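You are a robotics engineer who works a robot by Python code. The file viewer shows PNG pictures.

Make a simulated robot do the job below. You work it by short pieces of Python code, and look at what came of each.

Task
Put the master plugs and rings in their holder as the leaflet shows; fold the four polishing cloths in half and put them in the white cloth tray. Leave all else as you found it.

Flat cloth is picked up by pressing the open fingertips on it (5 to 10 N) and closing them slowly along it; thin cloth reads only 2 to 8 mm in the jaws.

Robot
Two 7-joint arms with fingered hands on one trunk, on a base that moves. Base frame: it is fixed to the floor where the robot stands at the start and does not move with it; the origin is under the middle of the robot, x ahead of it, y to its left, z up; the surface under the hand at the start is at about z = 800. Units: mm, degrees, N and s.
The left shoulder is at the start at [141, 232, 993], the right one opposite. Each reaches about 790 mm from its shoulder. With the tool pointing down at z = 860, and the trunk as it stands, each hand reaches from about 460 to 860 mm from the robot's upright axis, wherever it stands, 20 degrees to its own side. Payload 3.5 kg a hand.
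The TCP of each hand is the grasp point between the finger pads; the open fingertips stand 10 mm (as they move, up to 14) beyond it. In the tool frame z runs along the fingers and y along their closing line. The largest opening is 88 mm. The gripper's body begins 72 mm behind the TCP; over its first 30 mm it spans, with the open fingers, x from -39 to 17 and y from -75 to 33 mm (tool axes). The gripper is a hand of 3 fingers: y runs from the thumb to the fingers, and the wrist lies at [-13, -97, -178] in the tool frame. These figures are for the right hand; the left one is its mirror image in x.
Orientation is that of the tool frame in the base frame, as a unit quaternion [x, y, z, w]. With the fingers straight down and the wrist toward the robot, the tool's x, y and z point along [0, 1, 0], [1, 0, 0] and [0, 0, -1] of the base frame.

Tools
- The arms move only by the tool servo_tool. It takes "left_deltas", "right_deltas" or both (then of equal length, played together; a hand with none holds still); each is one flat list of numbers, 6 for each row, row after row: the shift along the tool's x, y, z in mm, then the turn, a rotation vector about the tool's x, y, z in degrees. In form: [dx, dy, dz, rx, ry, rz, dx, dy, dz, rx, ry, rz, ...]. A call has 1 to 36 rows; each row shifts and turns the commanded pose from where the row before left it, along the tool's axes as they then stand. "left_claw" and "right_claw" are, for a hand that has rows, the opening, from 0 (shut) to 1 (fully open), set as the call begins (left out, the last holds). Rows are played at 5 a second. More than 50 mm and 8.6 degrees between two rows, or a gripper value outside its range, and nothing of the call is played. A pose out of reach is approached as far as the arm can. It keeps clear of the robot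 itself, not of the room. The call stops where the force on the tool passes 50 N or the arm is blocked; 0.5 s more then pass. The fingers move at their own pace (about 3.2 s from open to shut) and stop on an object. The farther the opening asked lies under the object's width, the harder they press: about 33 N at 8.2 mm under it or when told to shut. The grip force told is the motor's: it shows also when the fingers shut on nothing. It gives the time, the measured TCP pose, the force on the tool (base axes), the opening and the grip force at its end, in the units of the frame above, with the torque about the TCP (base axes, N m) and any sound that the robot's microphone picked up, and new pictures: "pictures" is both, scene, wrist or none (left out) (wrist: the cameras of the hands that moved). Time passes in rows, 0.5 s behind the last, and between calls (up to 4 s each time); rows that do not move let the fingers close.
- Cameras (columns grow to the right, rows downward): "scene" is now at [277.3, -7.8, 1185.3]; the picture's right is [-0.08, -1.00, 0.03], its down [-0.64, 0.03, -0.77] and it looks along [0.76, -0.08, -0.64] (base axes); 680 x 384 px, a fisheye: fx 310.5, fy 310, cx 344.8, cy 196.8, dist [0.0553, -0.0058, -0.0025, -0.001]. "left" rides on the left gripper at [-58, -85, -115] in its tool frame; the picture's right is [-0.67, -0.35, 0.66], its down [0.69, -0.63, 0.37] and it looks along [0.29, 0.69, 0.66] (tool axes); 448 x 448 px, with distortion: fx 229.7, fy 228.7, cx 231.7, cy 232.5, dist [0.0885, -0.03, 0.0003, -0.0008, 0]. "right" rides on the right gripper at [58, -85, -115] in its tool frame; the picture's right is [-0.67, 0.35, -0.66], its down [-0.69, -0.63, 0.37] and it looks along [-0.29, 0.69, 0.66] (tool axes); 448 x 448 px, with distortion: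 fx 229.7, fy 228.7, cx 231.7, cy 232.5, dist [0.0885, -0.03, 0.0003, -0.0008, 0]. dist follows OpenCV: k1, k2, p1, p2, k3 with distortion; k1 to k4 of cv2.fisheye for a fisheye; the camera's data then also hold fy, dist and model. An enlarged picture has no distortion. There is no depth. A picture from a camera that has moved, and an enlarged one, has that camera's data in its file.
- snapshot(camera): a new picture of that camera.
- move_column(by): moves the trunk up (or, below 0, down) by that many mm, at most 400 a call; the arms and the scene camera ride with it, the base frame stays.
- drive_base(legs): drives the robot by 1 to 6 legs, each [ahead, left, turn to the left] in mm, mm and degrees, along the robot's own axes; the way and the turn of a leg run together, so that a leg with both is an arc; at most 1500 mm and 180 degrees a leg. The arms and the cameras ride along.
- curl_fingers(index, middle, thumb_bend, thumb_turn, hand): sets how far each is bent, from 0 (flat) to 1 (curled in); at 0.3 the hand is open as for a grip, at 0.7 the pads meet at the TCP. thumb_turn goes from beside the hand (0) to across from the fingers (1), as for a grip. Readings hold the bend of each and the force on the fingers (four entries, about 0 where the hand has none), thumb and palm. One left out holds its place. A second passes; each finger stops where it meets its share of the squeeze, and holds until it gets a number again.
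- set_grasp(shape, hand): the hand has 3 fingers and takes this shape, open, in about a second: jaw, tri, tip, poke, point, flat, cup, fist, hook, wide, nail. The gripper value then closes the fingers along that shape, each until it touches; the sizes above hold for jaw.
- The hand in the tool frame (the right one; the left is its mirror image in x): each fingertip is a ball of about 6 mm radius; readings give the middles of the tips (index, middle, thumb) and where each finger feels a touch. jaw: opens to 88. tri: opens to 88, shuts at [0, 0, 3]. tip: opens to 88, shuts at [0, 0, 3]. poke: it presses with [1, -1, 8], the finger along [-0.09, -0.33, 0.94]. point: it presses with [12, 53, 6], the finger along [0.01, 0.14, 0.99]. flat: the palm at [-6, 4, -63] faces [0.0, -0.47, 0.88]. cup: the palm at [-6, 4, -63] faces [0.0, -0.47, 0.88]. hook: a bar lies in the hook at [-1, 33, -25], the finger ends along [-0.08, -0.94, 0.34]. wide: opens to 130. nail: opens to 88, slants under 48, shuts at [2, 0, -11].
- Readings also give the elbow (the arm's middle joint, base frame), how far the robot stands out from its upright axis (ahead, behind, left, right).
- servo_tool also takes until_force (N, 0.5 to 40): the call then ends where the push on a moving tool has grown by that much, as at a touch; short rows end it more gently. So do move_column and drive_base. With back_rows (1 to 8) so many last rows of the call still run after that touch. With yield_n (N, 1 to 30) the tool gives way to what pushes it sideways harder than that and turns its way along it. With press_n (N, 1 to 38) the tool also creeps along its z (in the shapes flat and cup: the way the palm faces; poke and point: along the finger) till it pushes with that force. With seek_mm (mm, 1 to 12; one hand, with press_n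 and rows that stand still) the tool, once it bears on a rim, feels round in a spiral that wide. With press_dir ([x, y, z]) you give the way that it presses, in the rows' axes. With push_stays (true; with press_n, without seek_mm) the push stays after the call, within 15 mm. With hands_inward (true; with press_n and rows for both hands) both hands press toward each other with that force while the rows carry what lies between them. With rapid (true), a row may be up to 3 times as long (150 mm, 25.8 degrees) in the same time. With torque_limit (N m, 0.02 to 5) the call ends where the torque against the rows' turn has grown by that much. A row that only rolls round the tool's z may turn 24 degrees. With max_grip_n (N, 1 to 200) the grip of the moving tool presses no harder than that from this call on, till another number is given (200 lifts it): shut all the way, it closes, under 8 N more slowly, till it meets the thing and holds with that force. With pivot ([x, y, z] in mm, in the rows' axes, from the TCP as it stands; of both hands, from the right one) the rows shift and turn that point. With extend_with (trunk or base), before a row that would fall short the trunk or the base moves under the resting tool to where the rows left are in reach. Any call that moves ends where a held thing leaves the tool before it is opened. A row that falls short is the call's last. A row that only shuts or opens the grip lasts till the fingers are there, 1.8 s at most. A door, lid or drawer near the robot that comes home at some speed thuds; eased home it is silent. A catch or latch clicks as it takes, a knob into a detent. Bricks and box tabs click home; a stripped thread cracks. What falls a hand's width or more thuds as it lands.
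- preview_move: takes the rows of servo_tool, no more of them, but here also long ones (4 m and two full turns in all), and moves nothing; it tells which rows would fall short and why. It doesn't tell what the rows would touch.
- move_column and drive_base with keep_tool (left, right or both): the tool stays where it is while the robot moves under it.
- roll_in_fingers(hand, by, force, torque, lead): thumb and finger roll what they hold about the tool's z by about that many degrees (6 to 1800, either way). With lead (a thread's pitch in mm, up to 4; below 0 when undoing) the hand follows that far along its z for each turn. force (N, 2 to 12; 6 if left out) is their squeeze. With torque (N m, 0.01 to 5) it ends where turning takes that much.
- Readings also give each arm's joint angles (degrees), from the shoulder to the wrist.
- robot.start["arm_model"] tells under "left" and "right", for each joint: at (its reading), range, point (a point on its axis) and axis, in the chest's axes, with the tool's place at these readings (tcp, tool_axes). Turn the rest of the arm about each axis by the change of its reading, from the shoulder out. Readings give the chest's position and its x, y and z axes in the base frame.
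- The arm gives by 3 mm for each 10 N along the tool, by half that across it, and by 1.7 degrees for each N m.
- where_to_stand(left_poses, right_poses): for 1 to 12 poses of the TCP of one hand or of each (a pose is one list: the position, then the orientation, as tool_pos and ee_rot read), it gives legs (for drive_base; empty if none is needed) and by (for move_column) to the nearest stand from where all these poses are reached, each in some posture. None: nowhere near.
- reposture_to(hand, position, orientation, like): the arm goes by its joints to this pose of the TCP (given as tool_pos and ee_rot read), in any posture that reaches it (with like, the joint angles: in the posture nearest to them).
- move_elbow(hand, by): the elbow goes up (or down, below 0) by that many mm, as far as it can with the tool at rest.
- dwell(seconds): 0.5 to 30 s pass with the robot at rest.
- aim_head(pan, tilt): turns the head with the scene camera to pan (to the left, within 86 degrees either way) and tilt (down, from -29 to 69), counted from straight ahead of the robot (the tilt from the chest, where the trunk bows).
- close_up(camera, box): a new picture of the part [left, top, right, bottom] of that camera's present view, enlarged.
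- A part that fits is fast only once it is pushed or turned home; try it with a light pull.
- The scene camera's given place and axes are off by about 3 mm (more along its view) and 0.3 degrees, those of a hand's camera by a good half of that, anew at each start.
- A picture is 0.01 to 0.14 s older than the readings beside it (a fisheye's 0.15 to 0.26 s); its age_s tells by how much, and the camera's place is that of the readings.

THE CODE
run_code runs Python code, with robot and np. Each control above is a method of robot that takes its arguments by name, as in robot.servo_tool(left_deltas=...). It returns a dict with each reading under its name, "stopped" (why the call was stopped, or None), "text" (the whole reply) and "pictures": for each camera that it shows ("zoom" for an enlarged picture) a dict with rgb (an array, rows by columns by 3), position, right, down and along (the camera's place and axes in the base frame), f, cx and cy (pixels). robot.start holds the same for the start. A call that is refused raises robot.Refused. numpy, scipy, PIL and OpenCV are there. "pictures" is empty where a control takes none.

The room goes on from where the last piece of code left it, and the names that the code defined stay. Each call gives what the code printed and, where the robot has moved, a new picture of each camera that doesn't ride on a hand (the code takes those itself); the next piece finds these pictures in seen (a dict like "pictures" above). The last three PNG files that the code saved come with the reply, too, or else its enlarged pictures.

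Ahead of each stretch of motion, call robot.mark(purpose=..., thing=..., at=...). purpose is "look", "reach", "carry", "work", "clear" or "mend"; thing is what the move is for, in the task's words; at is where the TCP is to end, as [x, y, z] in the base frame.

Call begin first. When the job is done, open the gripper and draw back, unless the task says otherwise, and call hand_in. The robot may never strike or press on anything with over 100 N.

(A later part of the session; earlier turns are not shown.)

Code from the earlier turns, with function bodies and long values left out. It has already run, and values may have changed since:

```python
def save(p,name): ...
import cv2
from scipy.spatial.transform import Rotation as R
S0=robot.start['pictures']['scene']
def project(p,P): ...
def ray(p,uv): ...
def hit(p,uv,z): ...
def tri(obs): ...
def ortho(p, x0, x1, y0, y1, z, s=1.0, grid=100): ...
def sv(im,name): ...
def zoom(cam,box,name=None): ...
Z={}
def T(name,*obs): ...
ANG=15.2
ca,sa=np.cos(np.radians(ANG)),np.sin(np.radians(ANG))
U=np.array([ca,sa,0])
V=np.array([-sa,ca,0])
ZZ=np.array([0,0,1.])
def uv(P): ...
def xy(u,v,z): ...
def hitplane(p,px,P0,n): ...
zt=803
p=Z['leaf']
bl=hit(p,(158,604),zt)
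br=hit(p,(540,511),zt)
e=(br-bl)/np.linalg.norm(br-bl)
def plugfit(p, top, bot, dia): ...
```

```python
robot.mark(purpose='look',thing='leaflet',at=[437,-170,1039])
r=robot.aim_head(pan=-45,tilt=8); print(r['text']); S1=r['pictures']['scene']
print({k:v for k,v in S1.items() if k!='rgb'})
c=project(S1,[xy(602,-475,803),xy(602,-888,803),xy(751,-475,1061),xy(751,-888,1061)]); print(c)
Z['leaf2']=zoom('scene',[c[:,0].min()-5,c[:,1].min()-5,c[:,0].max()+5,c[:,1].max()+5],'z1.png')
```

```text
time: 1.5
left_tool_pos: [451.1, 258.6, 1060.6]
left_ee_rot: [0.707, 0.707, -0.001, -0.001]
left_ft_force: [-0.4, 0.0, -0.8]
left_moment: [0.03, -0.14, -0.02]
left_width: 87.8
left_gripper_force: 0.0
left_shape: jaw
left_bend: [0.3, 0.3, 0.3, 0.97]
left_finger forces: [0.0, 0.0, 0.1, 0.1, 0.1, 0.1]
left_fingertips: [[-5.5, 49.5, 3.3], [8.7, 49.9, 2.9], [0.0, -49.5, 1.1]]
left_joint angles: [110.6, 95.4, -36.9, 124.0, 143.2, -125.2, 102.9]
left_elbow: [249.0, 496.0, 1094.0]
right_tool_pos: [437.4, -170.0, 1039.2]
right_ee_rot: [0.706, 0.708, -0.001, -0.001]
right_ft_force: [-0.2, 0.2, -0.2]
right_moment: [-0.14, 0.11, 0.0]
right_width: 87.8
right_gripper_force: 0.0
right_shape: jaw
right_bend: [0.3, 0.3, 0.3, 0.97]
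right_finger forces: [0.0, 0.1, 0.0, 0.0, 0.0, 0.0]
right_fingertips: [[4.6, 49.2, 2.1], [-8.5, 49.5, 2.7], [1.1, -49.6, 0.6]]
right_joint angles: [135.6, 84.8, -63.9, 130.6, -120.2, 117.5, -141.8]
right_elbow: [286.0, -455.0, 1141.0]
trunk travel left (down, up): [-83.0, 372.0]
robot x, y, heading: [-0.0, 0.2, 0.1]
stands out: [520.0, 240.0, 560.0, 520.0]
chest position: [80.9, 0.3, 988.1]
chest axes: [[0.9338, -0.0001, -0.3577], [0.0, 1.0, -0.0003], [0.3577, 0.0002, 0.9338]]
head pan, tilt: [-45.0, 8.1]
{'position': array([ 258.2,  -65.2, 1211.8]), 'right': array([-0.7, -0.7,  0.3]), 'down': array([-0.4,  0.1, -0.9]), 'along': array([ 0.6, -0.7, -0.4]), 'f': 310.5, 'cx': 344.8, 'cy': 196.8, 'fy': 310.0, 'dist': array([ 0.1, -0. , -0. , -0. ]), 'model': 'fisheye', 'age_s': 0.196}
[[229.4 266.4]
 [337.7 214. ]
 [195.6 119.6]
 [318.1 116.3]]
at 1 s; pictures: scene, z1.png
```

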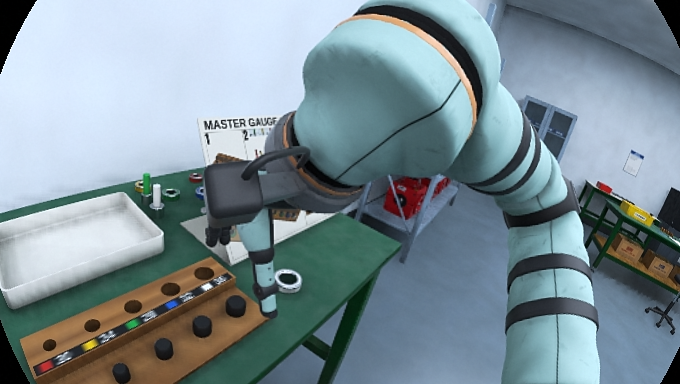

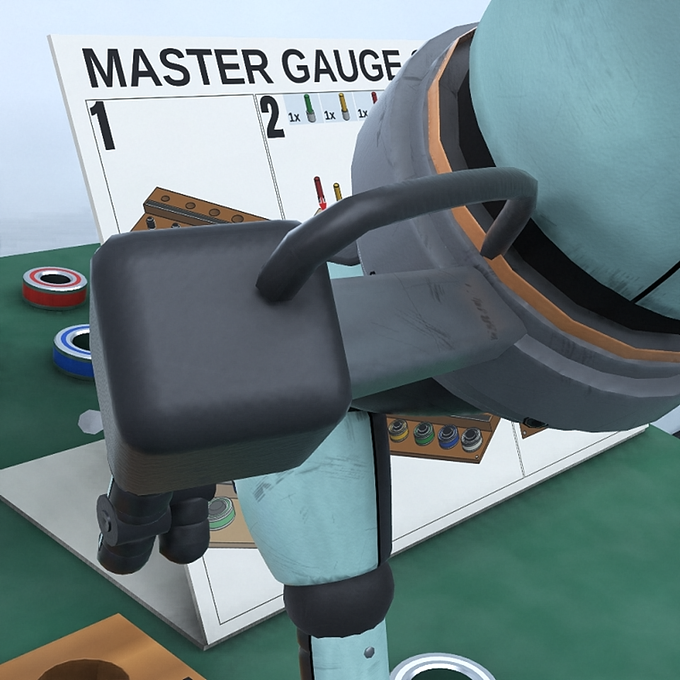

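```python
from scipy.spatial.transform import Slerp
from scipy.optimize import least_squares
np.set_printoptions(precision=2,suppress=True,linewidth=160)
ST=dict(r)
def upd(r,show=True):
    global ST
    for k,v in r.items():
        if k not in('pictures','text'): ST[k]=v
    if show: st(r)
    return r
def st(r=None,hands=('left','right')):
    r=r or ST
    print('t',r.get('time'),'stopped:',r.get('stopped'),'base',r.get('robot x, y, heading'),'chest',r.get('chest position'))
    for h in hands:
        if h+'_tool_pos' not in r: continue
        P=np.array(r[h+'_tool_pos']); 
        print(' ',h,P,'uv',np.round(uv(P),1),'ypr',np.round(ypr(R.from_quat(r[h+'_ee_rot'])),1),'F',r[h+'_ft_force'],'w',r[h+'_width'],'g',r[h+'_gripper_force'],'elb',np.round(uv(r[h+'_elbow'])),'q',r[h+'_joint angles'])
    known=('time','left_','right_','trunk','robot x','stands','chest','head')
    ex=[l for l in r.get('text','').split('\n') if l and not l.startswith(known)]
    if ex: print('  TEXT:',ex)
R0=R.from_matrix(np.array([[0,1,0],[1,0,0],[0,0,-1.]]).T)
def ori(yaw=0,pitch=0,roll=0):
    # yaw in bench axes (tool y from +U toward +V); pitch>0: fingers point toward tool y; roll>0: fingers point toward tool x
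    return R.from_euler('z',yaw+ANG,degrees=True)*R0*R.from_euler('XY',[-pitch,roll],degrees=True)
def ypr(Rr):
    M=R0.inv()*R.from_euler('z',-ANG,degrees=True)*Rr
    a=M.as_euler('ZXY',degrees=True); return np.array([-a[0],-a[1],a[2]])
def pose(h): return np.array(ST[h+'_tool_pos'],float),R.from_quat(ST[h+'_ee_rot'])
def dense(start,wps,rad=40):
    # polyline with rounded corners; returns positions and rotations
    P=[np.asarray(start[0],float)]+[np.asarray(w[0],float) for w in wps]
    Q=[start[1]]
    for w in wps: Q.append(w[1] if len(w)>1 and w[1] is not None else Q[-1])
    n=len(P); L=[np.linalg.norm(P[i+1]-P[i]) for i in range(n-1)]
    rads=[0]+[(wps[i][2] if len(wps[i])>2 else rad) for i in range(n-2)]+[0]
    def at(i,s):
        return P[i]+(P[i+1]-P[i])*s, Q[i]*R.from_rotvec((Q[i].inv()*Q[i+1]).as_rotvec()*s)
    fr=lambda i,rr: min(rr/max(L[i],1e-6),0.5)
    out=[]
    for i in range(n-1):
        a=fr(i,rads[i]) if rads[i]>0 else 0; b=1-(fr(i,rads[i+1]) if rads[i+1]>0 else 0)
        for s in np.linspace(a,b,25): out.append(at(i,s))
        if i<n-2 and rads[i+1]>0:
            c=fr(i+1,rads[i+1])
            for t in np.linspace(0,1,21)[1:-1]:
                p1,q1=at(i,b+(1-b)*t); p2,q2=at(i+1,c*t)
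                out.append((p1+(p2-p1)*t,q1*R.from_rotvec((q1.inv()*q2).as_rotvec()*t)))
    return out
def cost(d,v,w):
    c=[0]
    for a,b in zip(d[:-1],d[1:]): c.append(c[-1]+max(np.linalg.norm(b[0]-a[0])/v,np.degrees((a[1].inv()*b[1]).magnitude())/w)+1e-9)
    return np.array(c)
def prof(n,ease=2):
    w=np.ones(n)
    for i in range(n): w[i]=min(1,(i+1)/(ease+1),(n-i)/(ease+1))
    return np.cumsum(w)/w.sum(), w.sum()/w.max()
def nrows(C,ease=2):
    n=1
    while prof(n,ease)[1]*min(1,((n+1)//2)/(ease+1))<C: n+=1
    return n
def sample(d,c,n,ease=2):
    s=prof(n,ease)[0]*c[-1]; s=np.clip(s,0,c[-1])
    Ps=np.array([x[0] for x in d]); sl=Slerp(c,R.concatenate([x[1] for x in d]))
    return [(np.array([np.interp(t,c,Ps[:,k]) for k in range(3)]),sl(t)) for t in s]
def torows(start,poses):
    rows=[]; p,q=start
    for P,Q in poses:
        rows+=list(q.inv().apply(P-p))+list(np.degrees((q.inv()*Q).as_rotvec())); p,q=P,Q
    return [float(x) for x in rows]
def plan(left=None,right=None,v=45,w=8,rad=40,ease=2,hold=0,nmin=1,starts=None):
    D={}
    for h,wps in(('left',left),('right',right)):
        if wps is not None:
            s=(starts or {}).get(h) or pose(h); d=dense(s,wps,rad); D[h]=(s,d,cost(d,v,w))
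    n=max([nrows(x[2][-1],ease) for x in D.values()]+[nmin])
    return {h+'_deltas':torows(s,sample(d,c,n,ease))+[0.]*6*hold for h,(s,d,c) in D.items()}
def pv(**k):
    a=plan(**k); print('rows',len(next(iter(a.values())))//6); print(robot.preview_move(**a)['text'])
def go(left=None,right=None,v=45,w=8,rad=40,ease=2,hold=0,nmin=1,show=True,**k):
    a=plan(left,right,v,w,rad,ease,hold,nmin)
    n=len(next(iter(a.values())))//6
    while n>36:
        r=robot.servo_tool(**{kk:vv[:36*6] for kk,vv in a.items()},**k); upd(r,False)
        if r['stopped']: st(r); return r
        a={kk:vv[36*6:] for kk,vv in a.items()}; n-=36
    r=robot.servo_tool(**a,**k); upd(r,False)
    if show: st(r,[h for h,x in(('left',left),('right',right)) if x is not None])
    return r
# arm model
AM=robot.start['arm_model']
def fk(h,q):
    m=AM[h]; Rm=np.eye(3); t=np.zeros(3); pts=[]
    for i in range(7):
        p=np.array(m['point'][i]); a=np.array(m['axis'][i]); a=a/np.linalg.norm(a)
        pts.append(Rm@p+t)
        Ri=R.from_rotvec(a*np.radians(q[i]-m['at'][i])).as_matrix()
        t=t+Rm@(p-Ri@p); Rm=Rm@Ri
    return Rm@np.array(m['tcp'])+t, Rm@np.array(m['tool_axes']).T, np.array(pts)
def chest(): return np.array(ST['chest position']),np.array(ST['chest axes']).T
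CH0=chest()
cp,cR=CH0
for h in('left','right'):
    P,M,pts=fk(h,ST[h+'_joint angles']); print(cp+cR@P, np.round(cp+pts@cR.T))
print(ypr(ori(20,10,5)),ypr(pose('left')[1]))
pv(left=[([653,246,935],ori(-15)),],right=[([400,-400,980],ori(-25))])
```

```text
[ 446.84  258.06 1063.74] [[ 114.  173.  975.]
 [ 141.  232.  993.]
 [ 168.  315. 1017.]
 [ 249.  496. 1094.]
 [ 292.  434. 1154.]
 [ 350.  271. 1241.]
 [ 383.  271. 1198.]]
[ 433.23 -170.41 1041.88] [[ 114. -173.  975.]
 [ 139. -230. 1001.]
 [ 178. -303. 1038.]
 [ 286. -455. 1141.]
 [ 315. -372. 1180.]
 [ 336. -183. 1219.]
 [ 369. -183. 1176.]]
[20. 10.  5.] [-15.2   -0.16   0.  ]
rows 8
every row is in reach
left fingertips at the last pose, as now bent (base frame): [[701.0, 241.0, 935.0], [702.0, 255.0, 934.0], [602.0, 246.0, 936.0]]
right fingertips at the last pose, as now bent (base frame): [[448.0, -403.0, 979.0], [446.0, -417.0, 978.0], [349.0, -392.0, 980.0]]
at 1 s; pictures: scene
```

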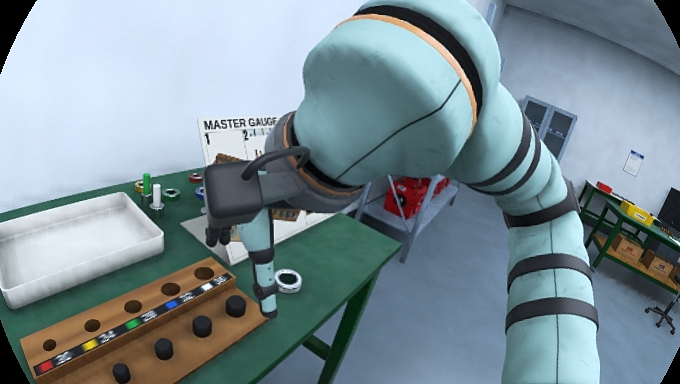

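```python
robot.mark(purpose='reach',thing='red master plug',at=[653,246,918])
r=go(left=[([630,247,985],ori(-20)),([653,246,918],ori(-20))],right=[([400,-400,980],ori(-25))],left_claw=0.55,hold=2)
robot.mark(purpose='look',thing='leaflet and holder',at=[653,246,918])
r=upd(robot.aim_head(pan=0,tilt=22),False); S2=r['pictures']['scene']
def zat(cam,pts,margin=5,name=None,ref=None):
    ref=ref or robot.snapshot(camera=cam)['pictures'][cam]
    c=project(ref,np.array(pts,float).reshape(-1,3)); H,W=ref['rgb'].shape[:2]
    lo=c.min(0)-margin; hi=c.max(0)+margin
    box=[max(0,lo[0]),max(0,lo[1]),min(W,hi[0]),min(H,hi[1])]
    return zoom(cam,box,name)
Z['leaf3']=zat('scene',[xy(602,-475,803),xy(602,-888,803),xy(751,-475,1061),xy(751,-888,1061)],name='z1.png')
PL1=robot.snapshot(camera='left')['pictures']['left']; save(PL1,'l.png')
Z['l_red']=zat('left',[[653,246,803],[653,246,881]],30,'z2.png')
```

```text
t 4.3 stopped: None base [-0.0, 0.2, 0.1] chest [80.6, -0.5, 988.4]
  left [651.7 245.7 919.8] uv [693.3  66.2 919.8] ypr [-19.8   0.1  -0.2] F [-0.8, -0.8, 0.5] w 46.9 g 0.0 elb [463. 333. 980.] q [85.7, 67.2, -35.2, 97.7, 98.1, -104.7, 72.2]
  right [ 398.7 -400.3  980.7] uv [ 279.8 -490.8  980.7] ypr [-25.1   0.1   0.1] F [-0.6, 1.8, -0.6] w 87.8 g 0.2 elb [ -81. -512. 1058.] q [124.3, 135.0, -73.0, 134.8, -110.1, 94.6, -168.4]
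  TEXT: ["left joints allow a turn about the tool's z of: [100.0, -110.0]", "right joints allow a turn about the tool's z of: [60.0, 0.0]"]
at 6 s; pictures: scene, z1.png, l.png, z2.png
```

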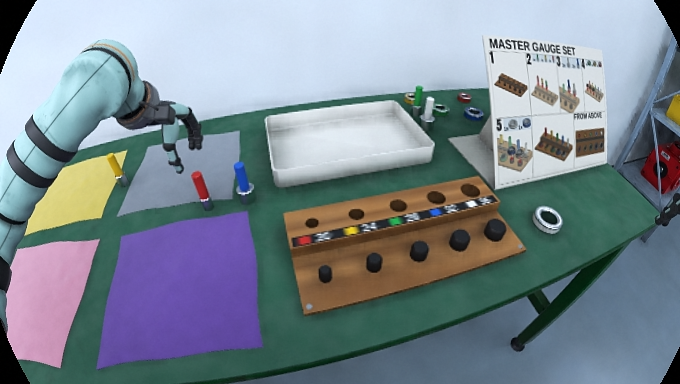

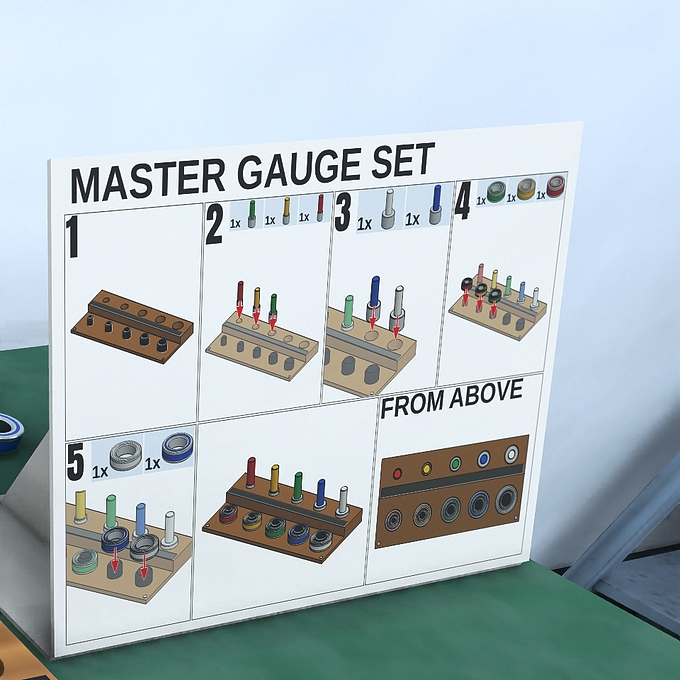

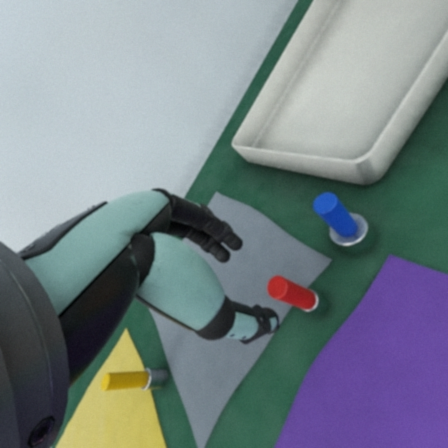

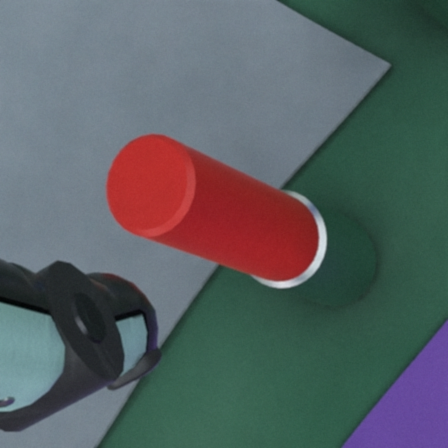

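```python
zoom('scene',[530,108,612,178],'z1.png')
Z['l_blue']=zat('left',[[676,176,803],[676,176,881]],30,'z2.png')
Z['l_yel']=zat('left',[[724,485,803],[724,485,881]],20,'z3.png')
Z['s2_p']=zat('scene',[[676,176,803],[676,176,881],[653,246,803],[653,246,881]],20)
Z['s2_y']=zat('scene',[[724,485,803],[724,485,881]],15)
Z['s2_h1']=zat('scene',[[620,100,830],[455,50,810],[650,-100,830],[500,-120,810]],5)
Z['s2_h2']=zat('scene',[[720,-270,830],[550,-300,810],[650,-80,830],[500,-100,810]],5)
```

```text
at 6 s; pictures: z1.png, z2.png, z3.png
```

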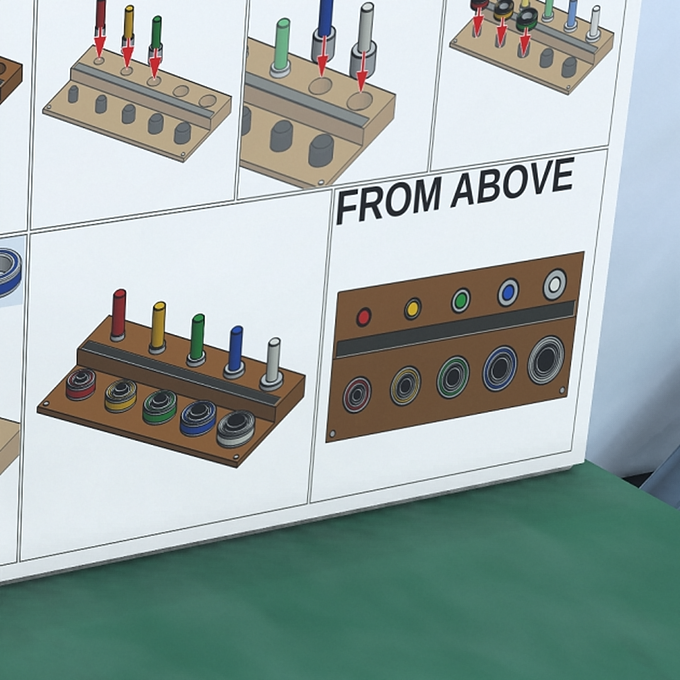

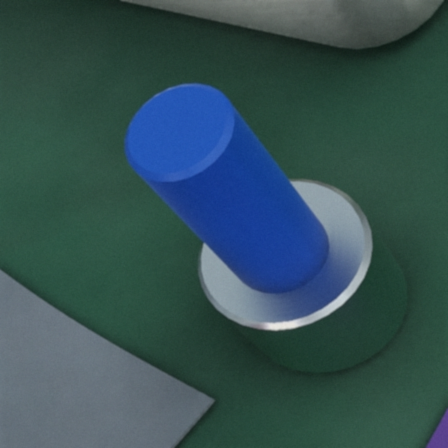

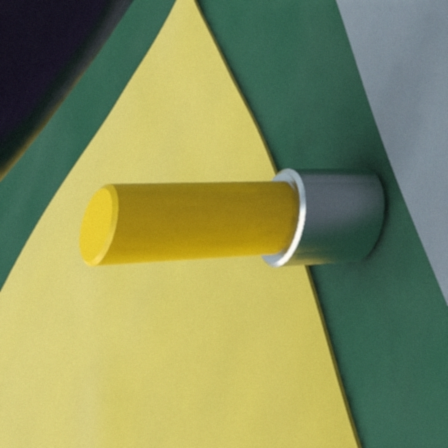

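```python
Z['l_grey']=zat('left',[[915,260,805]],30); Z['l_tr']=zat('left',[[720,120,805],[720,120,850]],30)
save(Z['s2_p'],'z1.png');save(Z['s2_h1'],'z2.png');save(Z['s2_h2'],'z3.png')
T('red top',('p1',(203,284)),('lp',(120,291)),('l_red',(148,183)))
T('red top',('p1',(203,284)),('l_red',(148,183)))
T('red top',('lp',(120,291)),('l_red',(148,183)))
T('blue top',('p1',(473,231)),('l_blue',(178,126)))
T('blue top',('lp',(236,110)),('l_blue',(178,126)))
T('yel top',('yp',(245,249)),('l_yel',(97,224)))
T('grey',('p1',(442,414)),('l_blue',(215,401)))
T('grey',('lp',(273,272)),('l_blue',(215,401)))
```

```text
red top [649.57 242.23 883.58] [0.9 1.3 0.5]
red top [649.16 241.62 885.06] [0.1 0.1]
red top [652.54 243.21 878.94] [0.3 0.3]
blue top [671.8  172.57 884.6 ] [0.1 0.1]
blue top [678.43 171.34 875.46] [0.2 0.2]
yel top [724.79 484.34 880.61] [0.8 0.8]
grey [671.82 202.41 808.3 ] [0.4 0.4]
grey [675.41 202.62 800.15] [0.3 0.3]
at 6 s; pictures: z1.png, z2.png, z3.png
```

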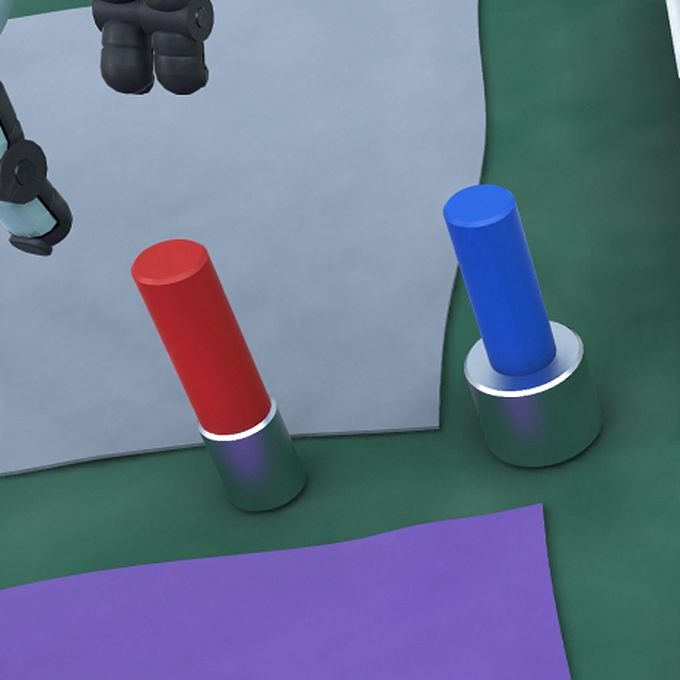

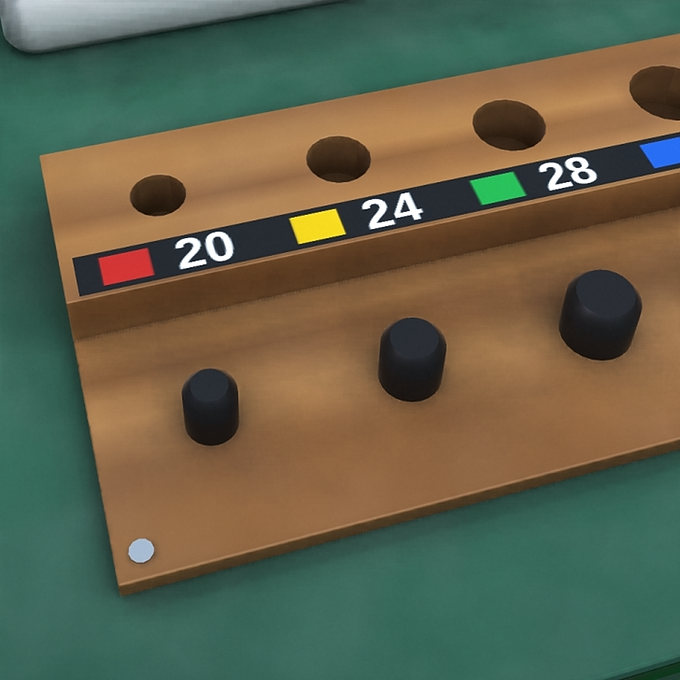

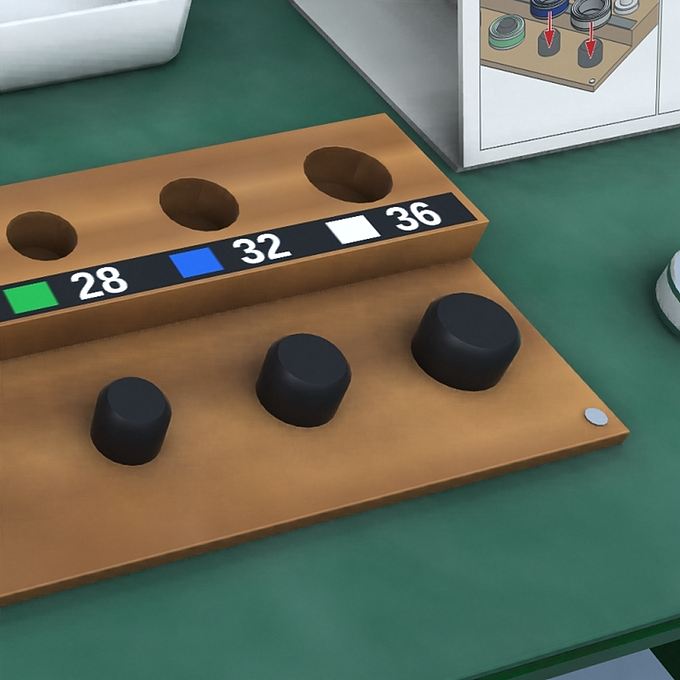

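```python
robot.mark(purpose='reach',thing='red master plug',at=[651,242.3,858])
r=go(left=[([651,242.3,895],ori(-20)),([651,242.3,858],ori(-20))],v=25,rad=15,left_claw=0.42)
def grip(h,claw=0.0,n=1,**k):
    r=robot.servo_tool(**{h+'_deltas':[0.]*6*n,h+'_claw':claw},**k); upd(r,False); st(r,[h]); print('  tips',r[h+'_fingertips'],'ff',r[h+'_finger forces']); return r
Z['l_red2']=zat('left',[[651,243,803],[651,243,881]],30,'z1.png')
r=grip('left',0.0,max_grip_n=20)
Z['l_red3']=zat('left',[[651,243,803],[651,243,881]],30,'z2.png')
Z['s_red3']=zat('scene',[[651,243,803],[651,243,920]],25,'z3.png')
```

```text
t 7.1 stopped: None base [-0.0, 0.2, 0.1] chest [80.7, -0.4, 988.4]
  left [651.1 242.2 857.6] uv [691.8  63.  857.6] ypr [-20.3   0.1   0.4] F [0.0, 0.1, 0.8] w 36.9 g 0.1 elb [456. 339. 948.] q [77.8, 65.8, -36.0, 100.9, 89.4, -97.7, 70.9]
  TEXT: ["left joints allow a turn about the tool's z of: [110.0, -110.0]"]
t 9.1 stopped: None base [-0.0, 0.2, 0.1] chest [80.8, -0.4, 988.4]
  left [651.1 242.4 857.5] uv [691.9  63.2 857.5] ypr [-20.3   0.1   0.4] F [0.1, 0.0, 0.4] w 11.6 g 13.8 elb [456. 339. 948.] q [77.8, 65.8, -36.0, 100.9, 89.4, -97.7, 70.9]
  TEXT: ["left joints allow a turn about the tool's z of: [110.0, -110.0]"]
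  tips [[-4.3, 9.7, 3.7], [9.3, 12.4, 3.0], [-1.4, -11.5, 2.2]] ff [7.9, 6.6, 0.0, 0.0, 12.0, 0.0]
at 9 s; pictures: scene, z1.png, z2.png, z3.png
```

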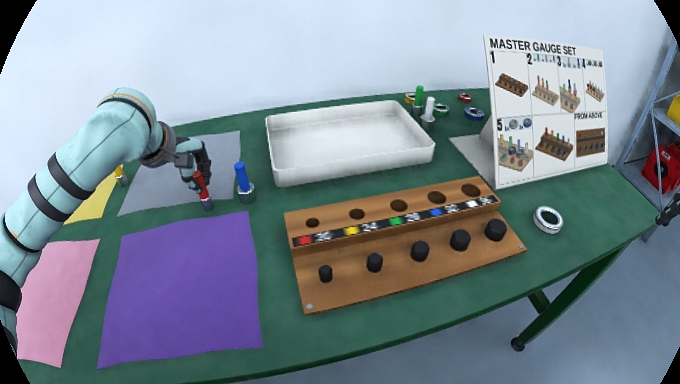

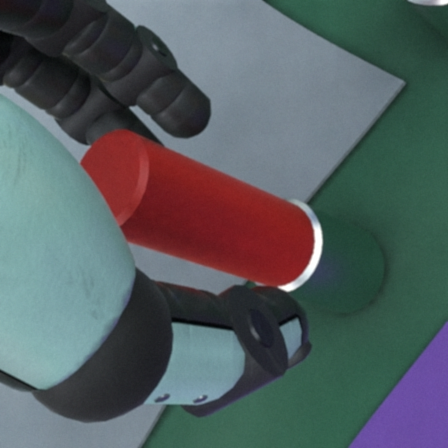

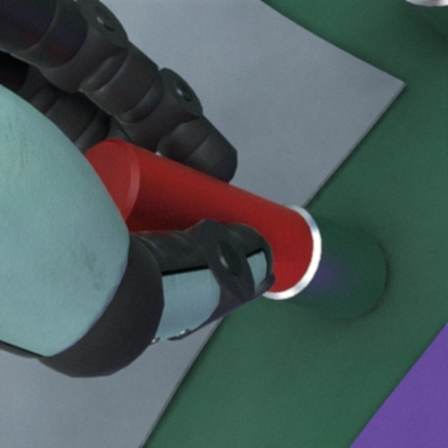

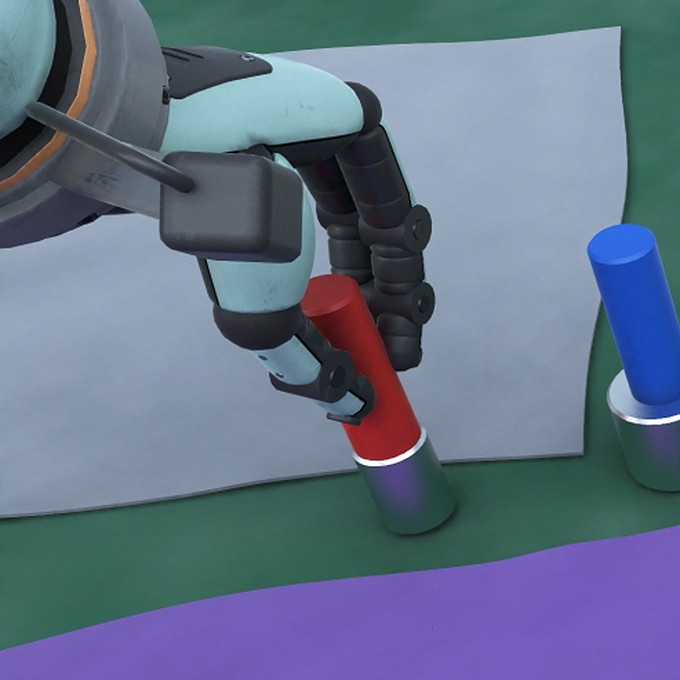

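```python
print(hit(Z['h1'],(208.5,174.5),833),hit(Z['rh'],(204,136),833))
robot.mark(purpose='carry',thing='red master plug',at=[592,46,868])
r=go(left=[([648,238,935],ori(-22),35),([597,62,935],ori(-35),25),([592,46,899],ori(-35))],v=40,hold=2)
Z['l_h20']=zat('left',[[592,46,825],[592,46,921]],25,'z1.png')
Z['s_h20']=zat('scene',[[592,46,825],[592,46,921]],25,'z2.png')
PL2=robot.snapshot(camera='left')['pictures']['left']; save(PL2,'l.png')
```

```text
[592.09  47.79 833.  ] [590.6   45.06 833.  ]
t 11.7 stopped: None base [-0.0, 0.2, 0.1] chest [81.2, -1.1, 987.6]
  left [592.1  44.9 900.1] uv [ 583.2 -111.9  900.1] ypr [-34.9   0.   -0.2] F [-0.9, -1.1, -0.4] w 10.4 g 20.1 elb [497. 224. 977.] q [97.0, 47.8, -48.0, 106.3, 95.9, -109.0, 88.4]
  TEXT: ["left joints allow a turn about the tool's z of: [110.0, -100.0]"]
at 12 s; pictures: scene, z1.png, z2.png, l.png
```

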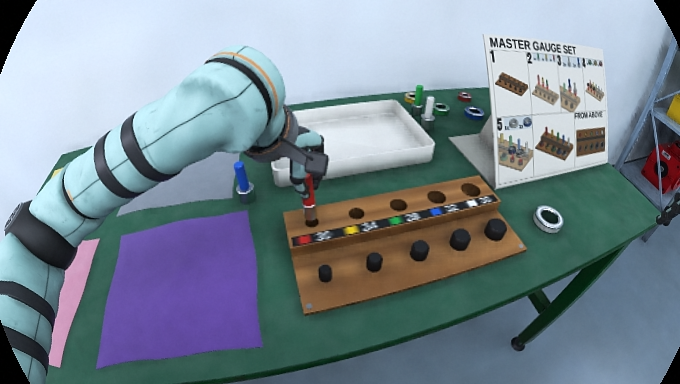

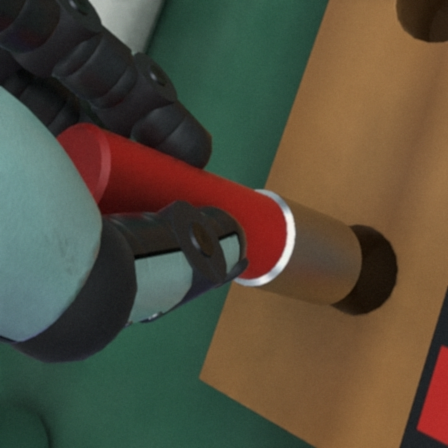

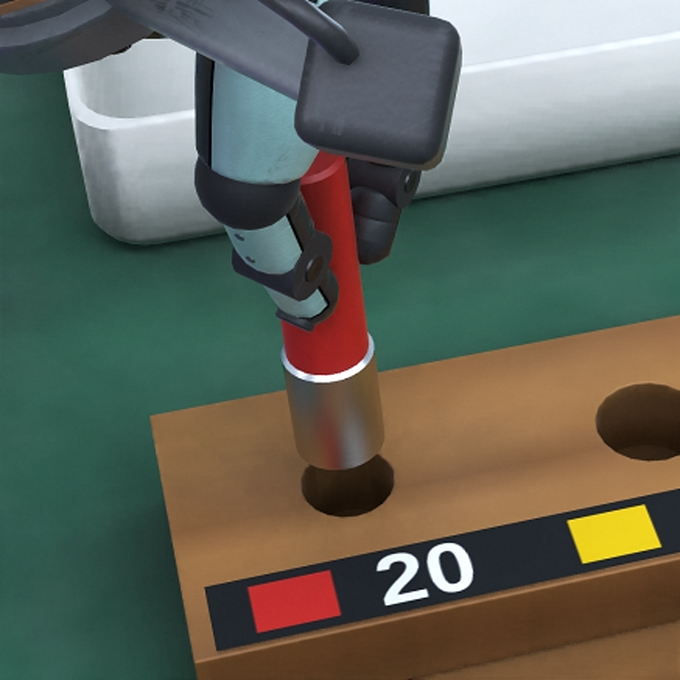

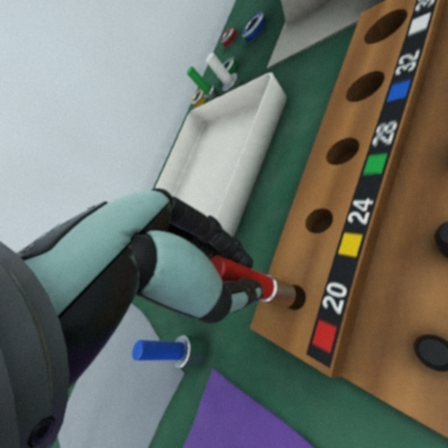

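```python
from scipy.ndimage import map_coordinates, gaussian_filter
HOLE0=[hit(Z['h1'],(208.5,174.5),833),hit(Z['h1'],(415,125),833),hit(Z['h1'],(606,79),833),hit(Z['h2'],(151,191),833),hit(Z['h2'],(313,152),833)]
print(np.array([uv(h) for h in HOLE0]))
Z['l2_a']=zat('left',[HOLE0[1],HOLE0[2]],25,'z1.png')
Z['l2_b']=zat('left',[HOLE0[3],HOLE0[4]],25,'z2.png')
Z['l2_far']=zat('left',[[1076,-190,803],[1003,-190,881],[934,-203,803],[1104,-357,821],[1000,-350,803]],12,'z3.png')
Z['l2_peg']=zat('left',[[508,24,828],[528,-45,828]],25)
Z['l2_blue']=zat('left',[[674,173,803],[674,173,881]],25)
def rays(p,px):
    px=np.asarray(px,float).reshape(-1,2)
    if p.get('model'): return np.array([ray(p,q) for q in px])
    d=((px[:,0]-p['cx'])/p['f'])[:,None]*p['right']+((px[:,1]-p['cy'])/p['f'])[:,None]*p['down']+p['along']
    return d/np.linalg.norm(d,axis=1)[:,None]
def circ(c,r,n=ZZ,N=72,a0=0,a1=360,ref=None):
    n=np.asarray(n,float); n=n/np.linalg.norm(n); e1=np.array([1.,0,0]) if ref is None else np.asarray(ref,float)
    e1=e1-n*(e1@n); e1/=np.linalg.norm(e1); e2=np.cross(n,e1)
    t=np.radians(np.linspace(a0,a1,N,endpoint=(a1-a0<360))); return np.asarray(c)+r*(np.cos(t)[:,None]*e1+np.sin(t)[:,None]*e2)
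def edges(p,pts,w=8,thr=3,sign=0,closed=True):
    q=project(p,pts); t=np.gradient(q,axis=0); t/=np.linalg.norm(t,axis=1)[:,None]; nn=np.stack([t[:,1],-t[:,0]],1)
    if ((q-q.mean(0))*nn).sum()<0: nn=-nn
    if '_g' not in p: p['_g']=gaussian_filter(p['rgb'].astype(float),(1,1,0))
    s=np.arange(-w,w+0.01,0.25); out=[]; H,W=p['rgb'].shape[:2]
    for a,b in zip(q,nn):
        L=a+s[:,None]*b
        if L.min()<1 or L[:,0].max()>W-2 or L[:,1].max()>H-2: continue
        I=np.stack([map_coordinates(p['_g'][...,k],[L[:,1],L[:,0]],order=1) for k in range(3)],1)
        G=gaussian_filter(np.gradient(I,0.25,axis=0),(2,0))
        g=np.linalg.norm(G,axis=1) if sign==0 else sign*G.sum(1)/1.7
        i=g.argmax()
        if g[i]>thr and 0<i<len(s)-1: out.append(L[i])
    return np.array(out).reshape(-1,2)
def fitc(p,px,z,r=None):
    d=rays(p,px); X=p['position']+d*((z-p['position'][2])/d[:,2])[:,None]
    f=lambda x: np.linalg.norm(X[:,:2]-x[:2],axis=1)-(x[2] if r is None else r)
    x0=list(X[:,:2].mean(0))+([10.] if r is None else [])
    s=least_squares(f,x0,loss='cauchy',f_scale=0.2); e=np.abs(f(s.x))
    return np.array([s.x[0],s.x[1],z]),(s.x[2] if r is None else r),e
def findc(p,c,r,w=12,sign=0,**k):
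    for ww in (w,w/2,3):
        px=edges(p,circ(c,r,**k),ww,sign=sign)
        if len(px)<8: return None
        c,r,e=fitc(p,px,c[2])
    return c,r,px[e<0.4]
def draw(p,curves,name=None,pts=None):
    im=p['rgb'].copy()
    for cv in curves:
        q=project(p,cv); cv2.polylines(im,[np.round(q*16).astype(np.int32)],False,(0,255,255),1,cv2.LINE_AA,4)
    if pts is not None:
        for q in pts: cv2.circle(im,(int(round(q[0])),int(round(q[1]))),1,(255,0,255),-1)
    if name: sv(im,name)
    return im
OBS=[]
for k,ids in [('h1',[0,1,2]),('h2',[3,4]),('s2_h1',[0,1,2]),('s2_h2',[2,3,4]),('rh',[0,1]),('rh2',[2,3,4]),('lh',[0,1]),('l2_a',[1,2]),('l2_b',[3,4]),('l_h20',[0])]:
    for i in ids:
        o=findc(Z[k],HOLE0[i],10.7+2*i,w=16,sign=1)
        if o: print(k,i,o[0],round(o[1],2),len(o[2])); OBS.append((k,i,o[2]))
```

```text
[[ 583.9  -109.12  833.  ]
 [ 584.01 -179.52  833.  ]
 [ 584.22 -250.26  833.  ]
 [ 584.17 -320.56  833.  ]
 [ 584.37 -390.98  833.  ]]
h1 0 [592.19  48.01 833.  ] 10.41 72
h1 1 [610.89 -20.02 833.  ] 12.36 72
h1 2 [629.58 -88.04 833.  ] 14.32 72
h2 3 [ 648.1  -156.03  833.  ] 16.25 72
h2 4 [ 666.73 -223.92  833.  ] 18.17 72
s2_h1 0 [591.08  49.1  833.  ] 10.4 72
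s2_h1 1 [609.78 -18.89 833.  ] 12.36 72
s2_h1 2 [628.44 -86.84 833.  ] 14.3 72
s2_h2 2 [628.4  -86.74 833.  ] 14.28 72
s2_h2 3 [ 647.04 -154.55  833.  ] 16.2 72
s2_h2 4 [ 665.66 -222.26  833.  ] 18.12 72
rh 0 [590.66  44.9  833.  ] 10.36 72
rh 1 [609.93 -23.77 833.  ] 12.33 72
rh2 2 [629.19 -92.52 833.  ] 14.29 72
rh2 3 [ 648.51 -161.44  833.  ] 16.25 72
rh2 4 [ 667.82 -230.41  833.  ] 18.21 72
lh 0 [587.92  46.4  833.  ] 10.35 72
lh 1 [606.44 -22.08 833.  ] 12.3 72
l2_a 1 [608.1  -23.64 833.  ] 12.26 72
l2_a 2 [626.36 -91.45 833.  ] 14.18 72
l2_b 3 [ 644.59 -159.14  833.  ] 16.09 72
l2_b 4 [ 662.85 -226.83  833.  ] 17.98 72
l_h20 0 [589.85  44.27 833.  ] 10.38 47
at 12 s; pictures: z1.png, z2.png, z3.png
```

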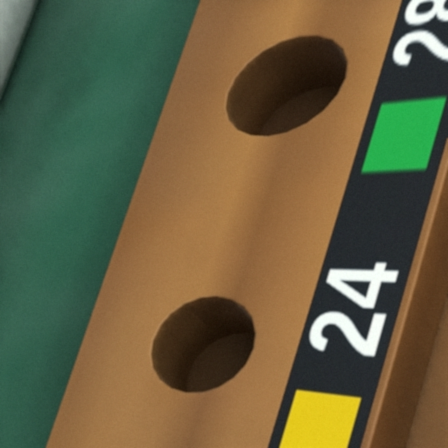

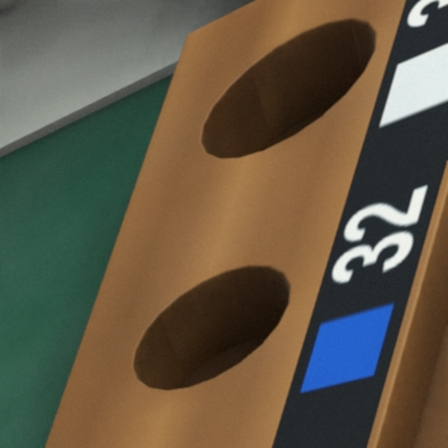

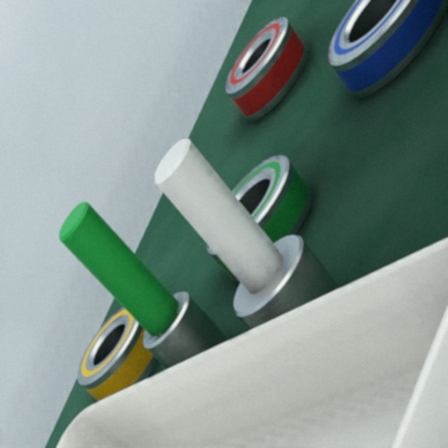

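```python
def camof(p): 
    return p.get('cam')
for k,p in Z.items():
    p['cam']='scene' if p['rgb'].shape[0]>500 else ('right' if k in('rh','rh2','rf','rb') else 'left')
_zoom=zoom
def zoom(cam,box,name=None):
    p=_zoom(cam,box,name); p['cam']=cam; return p
PTS=[]  # (name, pic key, unit ray)
def addpx(name,k,px): PTS.append((name,k,rays(Z[k],px)[0]))
def addX(name,k,X): d=np.asarray(X)-Z[k]['position']; PTS.append((name,k,d/np.linalg.norm(d)))
for k,i,px in OBS: addX('H%d'%i,k,fitc(Z[k],px,833)[0])
for n,obs in {'redT':[('p1',(203,284)),('lp',(120,291)),('l_red',(148,183)),('s2_p',(169.5,260))],
 'blueT':[('p1',(473,231)),('lp',(236,110)),('l_blue',(178,126)),('s2_p',(479.5,205))],
 'yelT':[('yp',(245,249)),('l_yel',(97,224))],
 'greyC':[('p1',(442,414)),('lp',(273,272)),('l_blue',(215,401)),('s2_p',(439,426)),('l_red',(391,64)),('l_red2',(406,82))],
 'purC':[('p1',(531,477)),('lp',(391,247)),('s2_p',(542,504))],
 'cBL':[('h1',(69,133)),('rh',(150,34)),('s2_h1',(40,156)),('l_h20',(200,377))],
 'greenT':[('far1',(286,200)),('rf',(246,100)),('l2_far',(74,221))],
 'whiteT':[('far1',(378,299)),('rf',(228,174)),('l2_far',(172,161))],
 'redR':[('far2',(327,247)),('rf',(381,316)),('l2_far',(257,56))],
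 }.items():
    for k,px in obs: addpx(n,k,px)
CAL={c:np.zeros(6) for c in('scene','left','right')}
def axes(p): return np.stack([p['right'],p['down'],p['along']],1)
def viewid(p): return (p['cam'],)+tuple(np.round(p['position'],0))
def BA(PTS,extra=None,verbose=True):
    names=sorted({n for n,_,_ in PTS}); views=sorted({viewid(Z[k]) for _,k,_ in PTS})
    X0=[]
    for n in names:
        A=np.zeros((3,3)); b=np.zeros(3)
        for nn,k,d in PTS:
            if nn==n: M=np.eye(3)-np.outer(d,d); A+=M; b+=M@Z[k]['position']
        X0.append(np.linalg.solve(A+1e-9*np.eye(3),b))
    cams=['scene','left','right']; nv=len(views)
    ci=np.array([cams.index(Z[k]['cam']) for _,k,_ in PTS]); vi=np.array([views.index(viewid(Z[k])) for _,k,_ in PTS]); ni=np.array([names.index(n) for n,_,_ in PTS])
    AX=np.array([axes(Z[k]) for _,k,_ in PTS]); PO=np.array([Z[k]['position'] for _,k,_ in PTS]); DD=np.array([d for _,_,d in PTS])
    sg=np.array([[2.5,2.5,4,.25,.25,.25],[1.5,1.5,2,.15,.15,.15],[1.5,1.5,2,.15,.15,.15]]); sv_=np.array([.5,.5,.5,.08,.08,.08])
    def f(x):
        C=x[:18].reshape(3,6); W=x[18:18+6*nv].reshape(nv,6); X=x[18+6*nv:].reshape(-1,3)
        c=C[ci]+W[vi]
        o=PO+np.einsum('nij,nj->ni',AX,c[:,:3]); w=np.einsum('nij,nj->ni',AX,np.radians(c[:,3:])); d=DD+np.cross(w,DD)
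        e=X[ni]-o; e/=np.linalg.norm(e,axis=1)[:,None]
        res=[(np.cross(e,d)/0.0008).ravel(),(C/sg).ravel(),(W/sv_).ravel()]
        if extra: res.append(np.array(extra(dict(zip(names,X)))).ravel())
        return np.concatenate(res)
    s=least_squares(f,np.concatenate([np.zeros(18+6*nv),np.ravel(X0)]),loss='soft_l1',f_scale=2)
    x=s.x; C=x[:18].reshape(3,6); X=dict(zip(names,x[18+6*nv:].reshape(-1,3)))
    for c,v_ in zip(cams,C): CAL[c]=v_
    if verbose:
        print(C); print('rms',np.sqrt(np.mean(s.fun[:3*len(PTS)]**2)))
        for n in names: print(n,X[n],uv(X[n]))
    return X,dict(zip(views,x[18:18+6*nv].reshape(nv,6)))
def extra1(X):
    H=np.array([X['H%d'%i] for i in range(5)])
    return list((np.diff(H,2,axis=0)/0.05).ravel())+list(np.diff(H[:,2])/0.05)+[(X['cBL'][2]-H[0,2])/.2,(X['greyC'][2]-X['purC'][2])/.5]+[(X[n][2]-X['redT'][2])/.3 for n in('blueT','yelT','greenT','whiteT')]
XB,WB=BA(PTS,extra1)
```

```text
[[ 2.36  0.31 -5.39 -0.07  0.21 -0.05]
 [-0.66  0.09  0.01 -0.01 -0.11 -0.18]
 [-0.2   0.66  0.85 -0.07 -0.08  0.11]]
rms 0.25851090992246933
H0 [591.86  45.38 830.29] [ 583.05 -111.39  830.29]
H1 [610.85 -23.77 830.29] [ 583.25 -183.09  830.29]
H2 [629.84 -92.91 830.29] [ 583.45 -254.8   830.29]
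H3 [ 648.84 -162.05  830.29] [ 583.65 -326.5   830.29]
H4 [ 667.84 -231.2   830.29] [ 583.85 -398.21  830.29]
blueT [675.58 172.6  880.52] [697.2  -10.57 880.52]
cBL [612.43  92.82 830.27] [615.34 -71.   830.27]
greenT [1004.81 -195.81  880.5 ] [ 918.31 -452.41  880.5 ]
greyC [675.72 203.28 801.89] [705.38  19.   801.89]
purC [645.32 166.76 801.83] [666.47  -8.27 801.83]
redR [1111.55 -367.89  817.92] [ 976.21 -646.45  817.92]
redT [652.43 243.64 880.51] [693.48  64.06 880.51]
whiteT [ 936.19 -208.54  880.51] [ 848.76 -446.7   880.51]
yelT [723.84 483.96 880.49] [825.41 277.24 880.49]
at 12 s; pictures: none, as the robot has not moved
```

```python
def corr(p,W=None):
    c=CAL[p['cam']].copy()
    if W is not None and viewid(p) in W: c=c+W[viewid(p)]
    A=axes(p); Rr=R.from_rotvec(A@np.radians(c[3:])); q=dict(p)
    q['position']=p['position']+A@c[:3]
    for k in('right','down','along'): q[k]=Rr.apply(p[k])
    return q
ZT=800.3
def cyl_sil(p,c,a,r,h0,h1,N=12):
    d=p['position']-c; d=d-a*(d@a); D=np.linalg.norm(d); d/=D; s=np.cross(a,d); cs=r/D; sn=np.sqrt(1-cs*cs)
    hs=np.linspace(h0,h1,N)[:,None]
    return [c+hs*a+r*(cs*d+sg*sn*s) for sg in(1,-1)],d
def plug_curves(p,B,a,rb,hb=28,rh=9,H=80,ch=0.8):
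    a=a/np.linalg.norm(a); s1,d=cyl_sil(p,B,a,rb,ch,hb-ch); s2,_=cyl_sil(p,B,a,rh,hb,H-ch)
    return s1+s2+[circ(B+a*ch,rb,a,24,-80,80,d),circ(B+a*(hb-ch),rb,a,24,-80,80,d),circ(B+a*hb,rh,a,24,-80,80,d),circ(B+a*(H-ch),rh,a,24,-80,80,d)]
p=corr(Z['l_blue'],WB); B=XB['blueT'].copy(); B[2]=ZT
im1=draw(p,plug_curves(p,B,ZZ,16))
p=corr(Z['l_red'],WB); B=XB['redT'].copy(); B[2]=ZT
im2=draw(p,plug_curves(p,B,ZZ,10))
sv(cv2.resize(np.hstack([im1,im2]),None,fx=1.6,fy=1.6),'o1.png')
P,Q=pose('left'); B=P+Q.apply([0.5,-0.5,57.2]); print(B)
ims=[]
for k in('l_h20','s_h20'):
    p=corr(Z[k],WB); ims.append(cv2.resize(draw(p,plug_curves(p,B,ZZ,10)+[circ(XB['H0'],10.55,a1=359)]),(716,716)))
sv(np.hstack(ims),'o2.png')
```

```text
[591.77  45.38 842.9 ]
at 12 s; pictures: o1.png, o2.png
```

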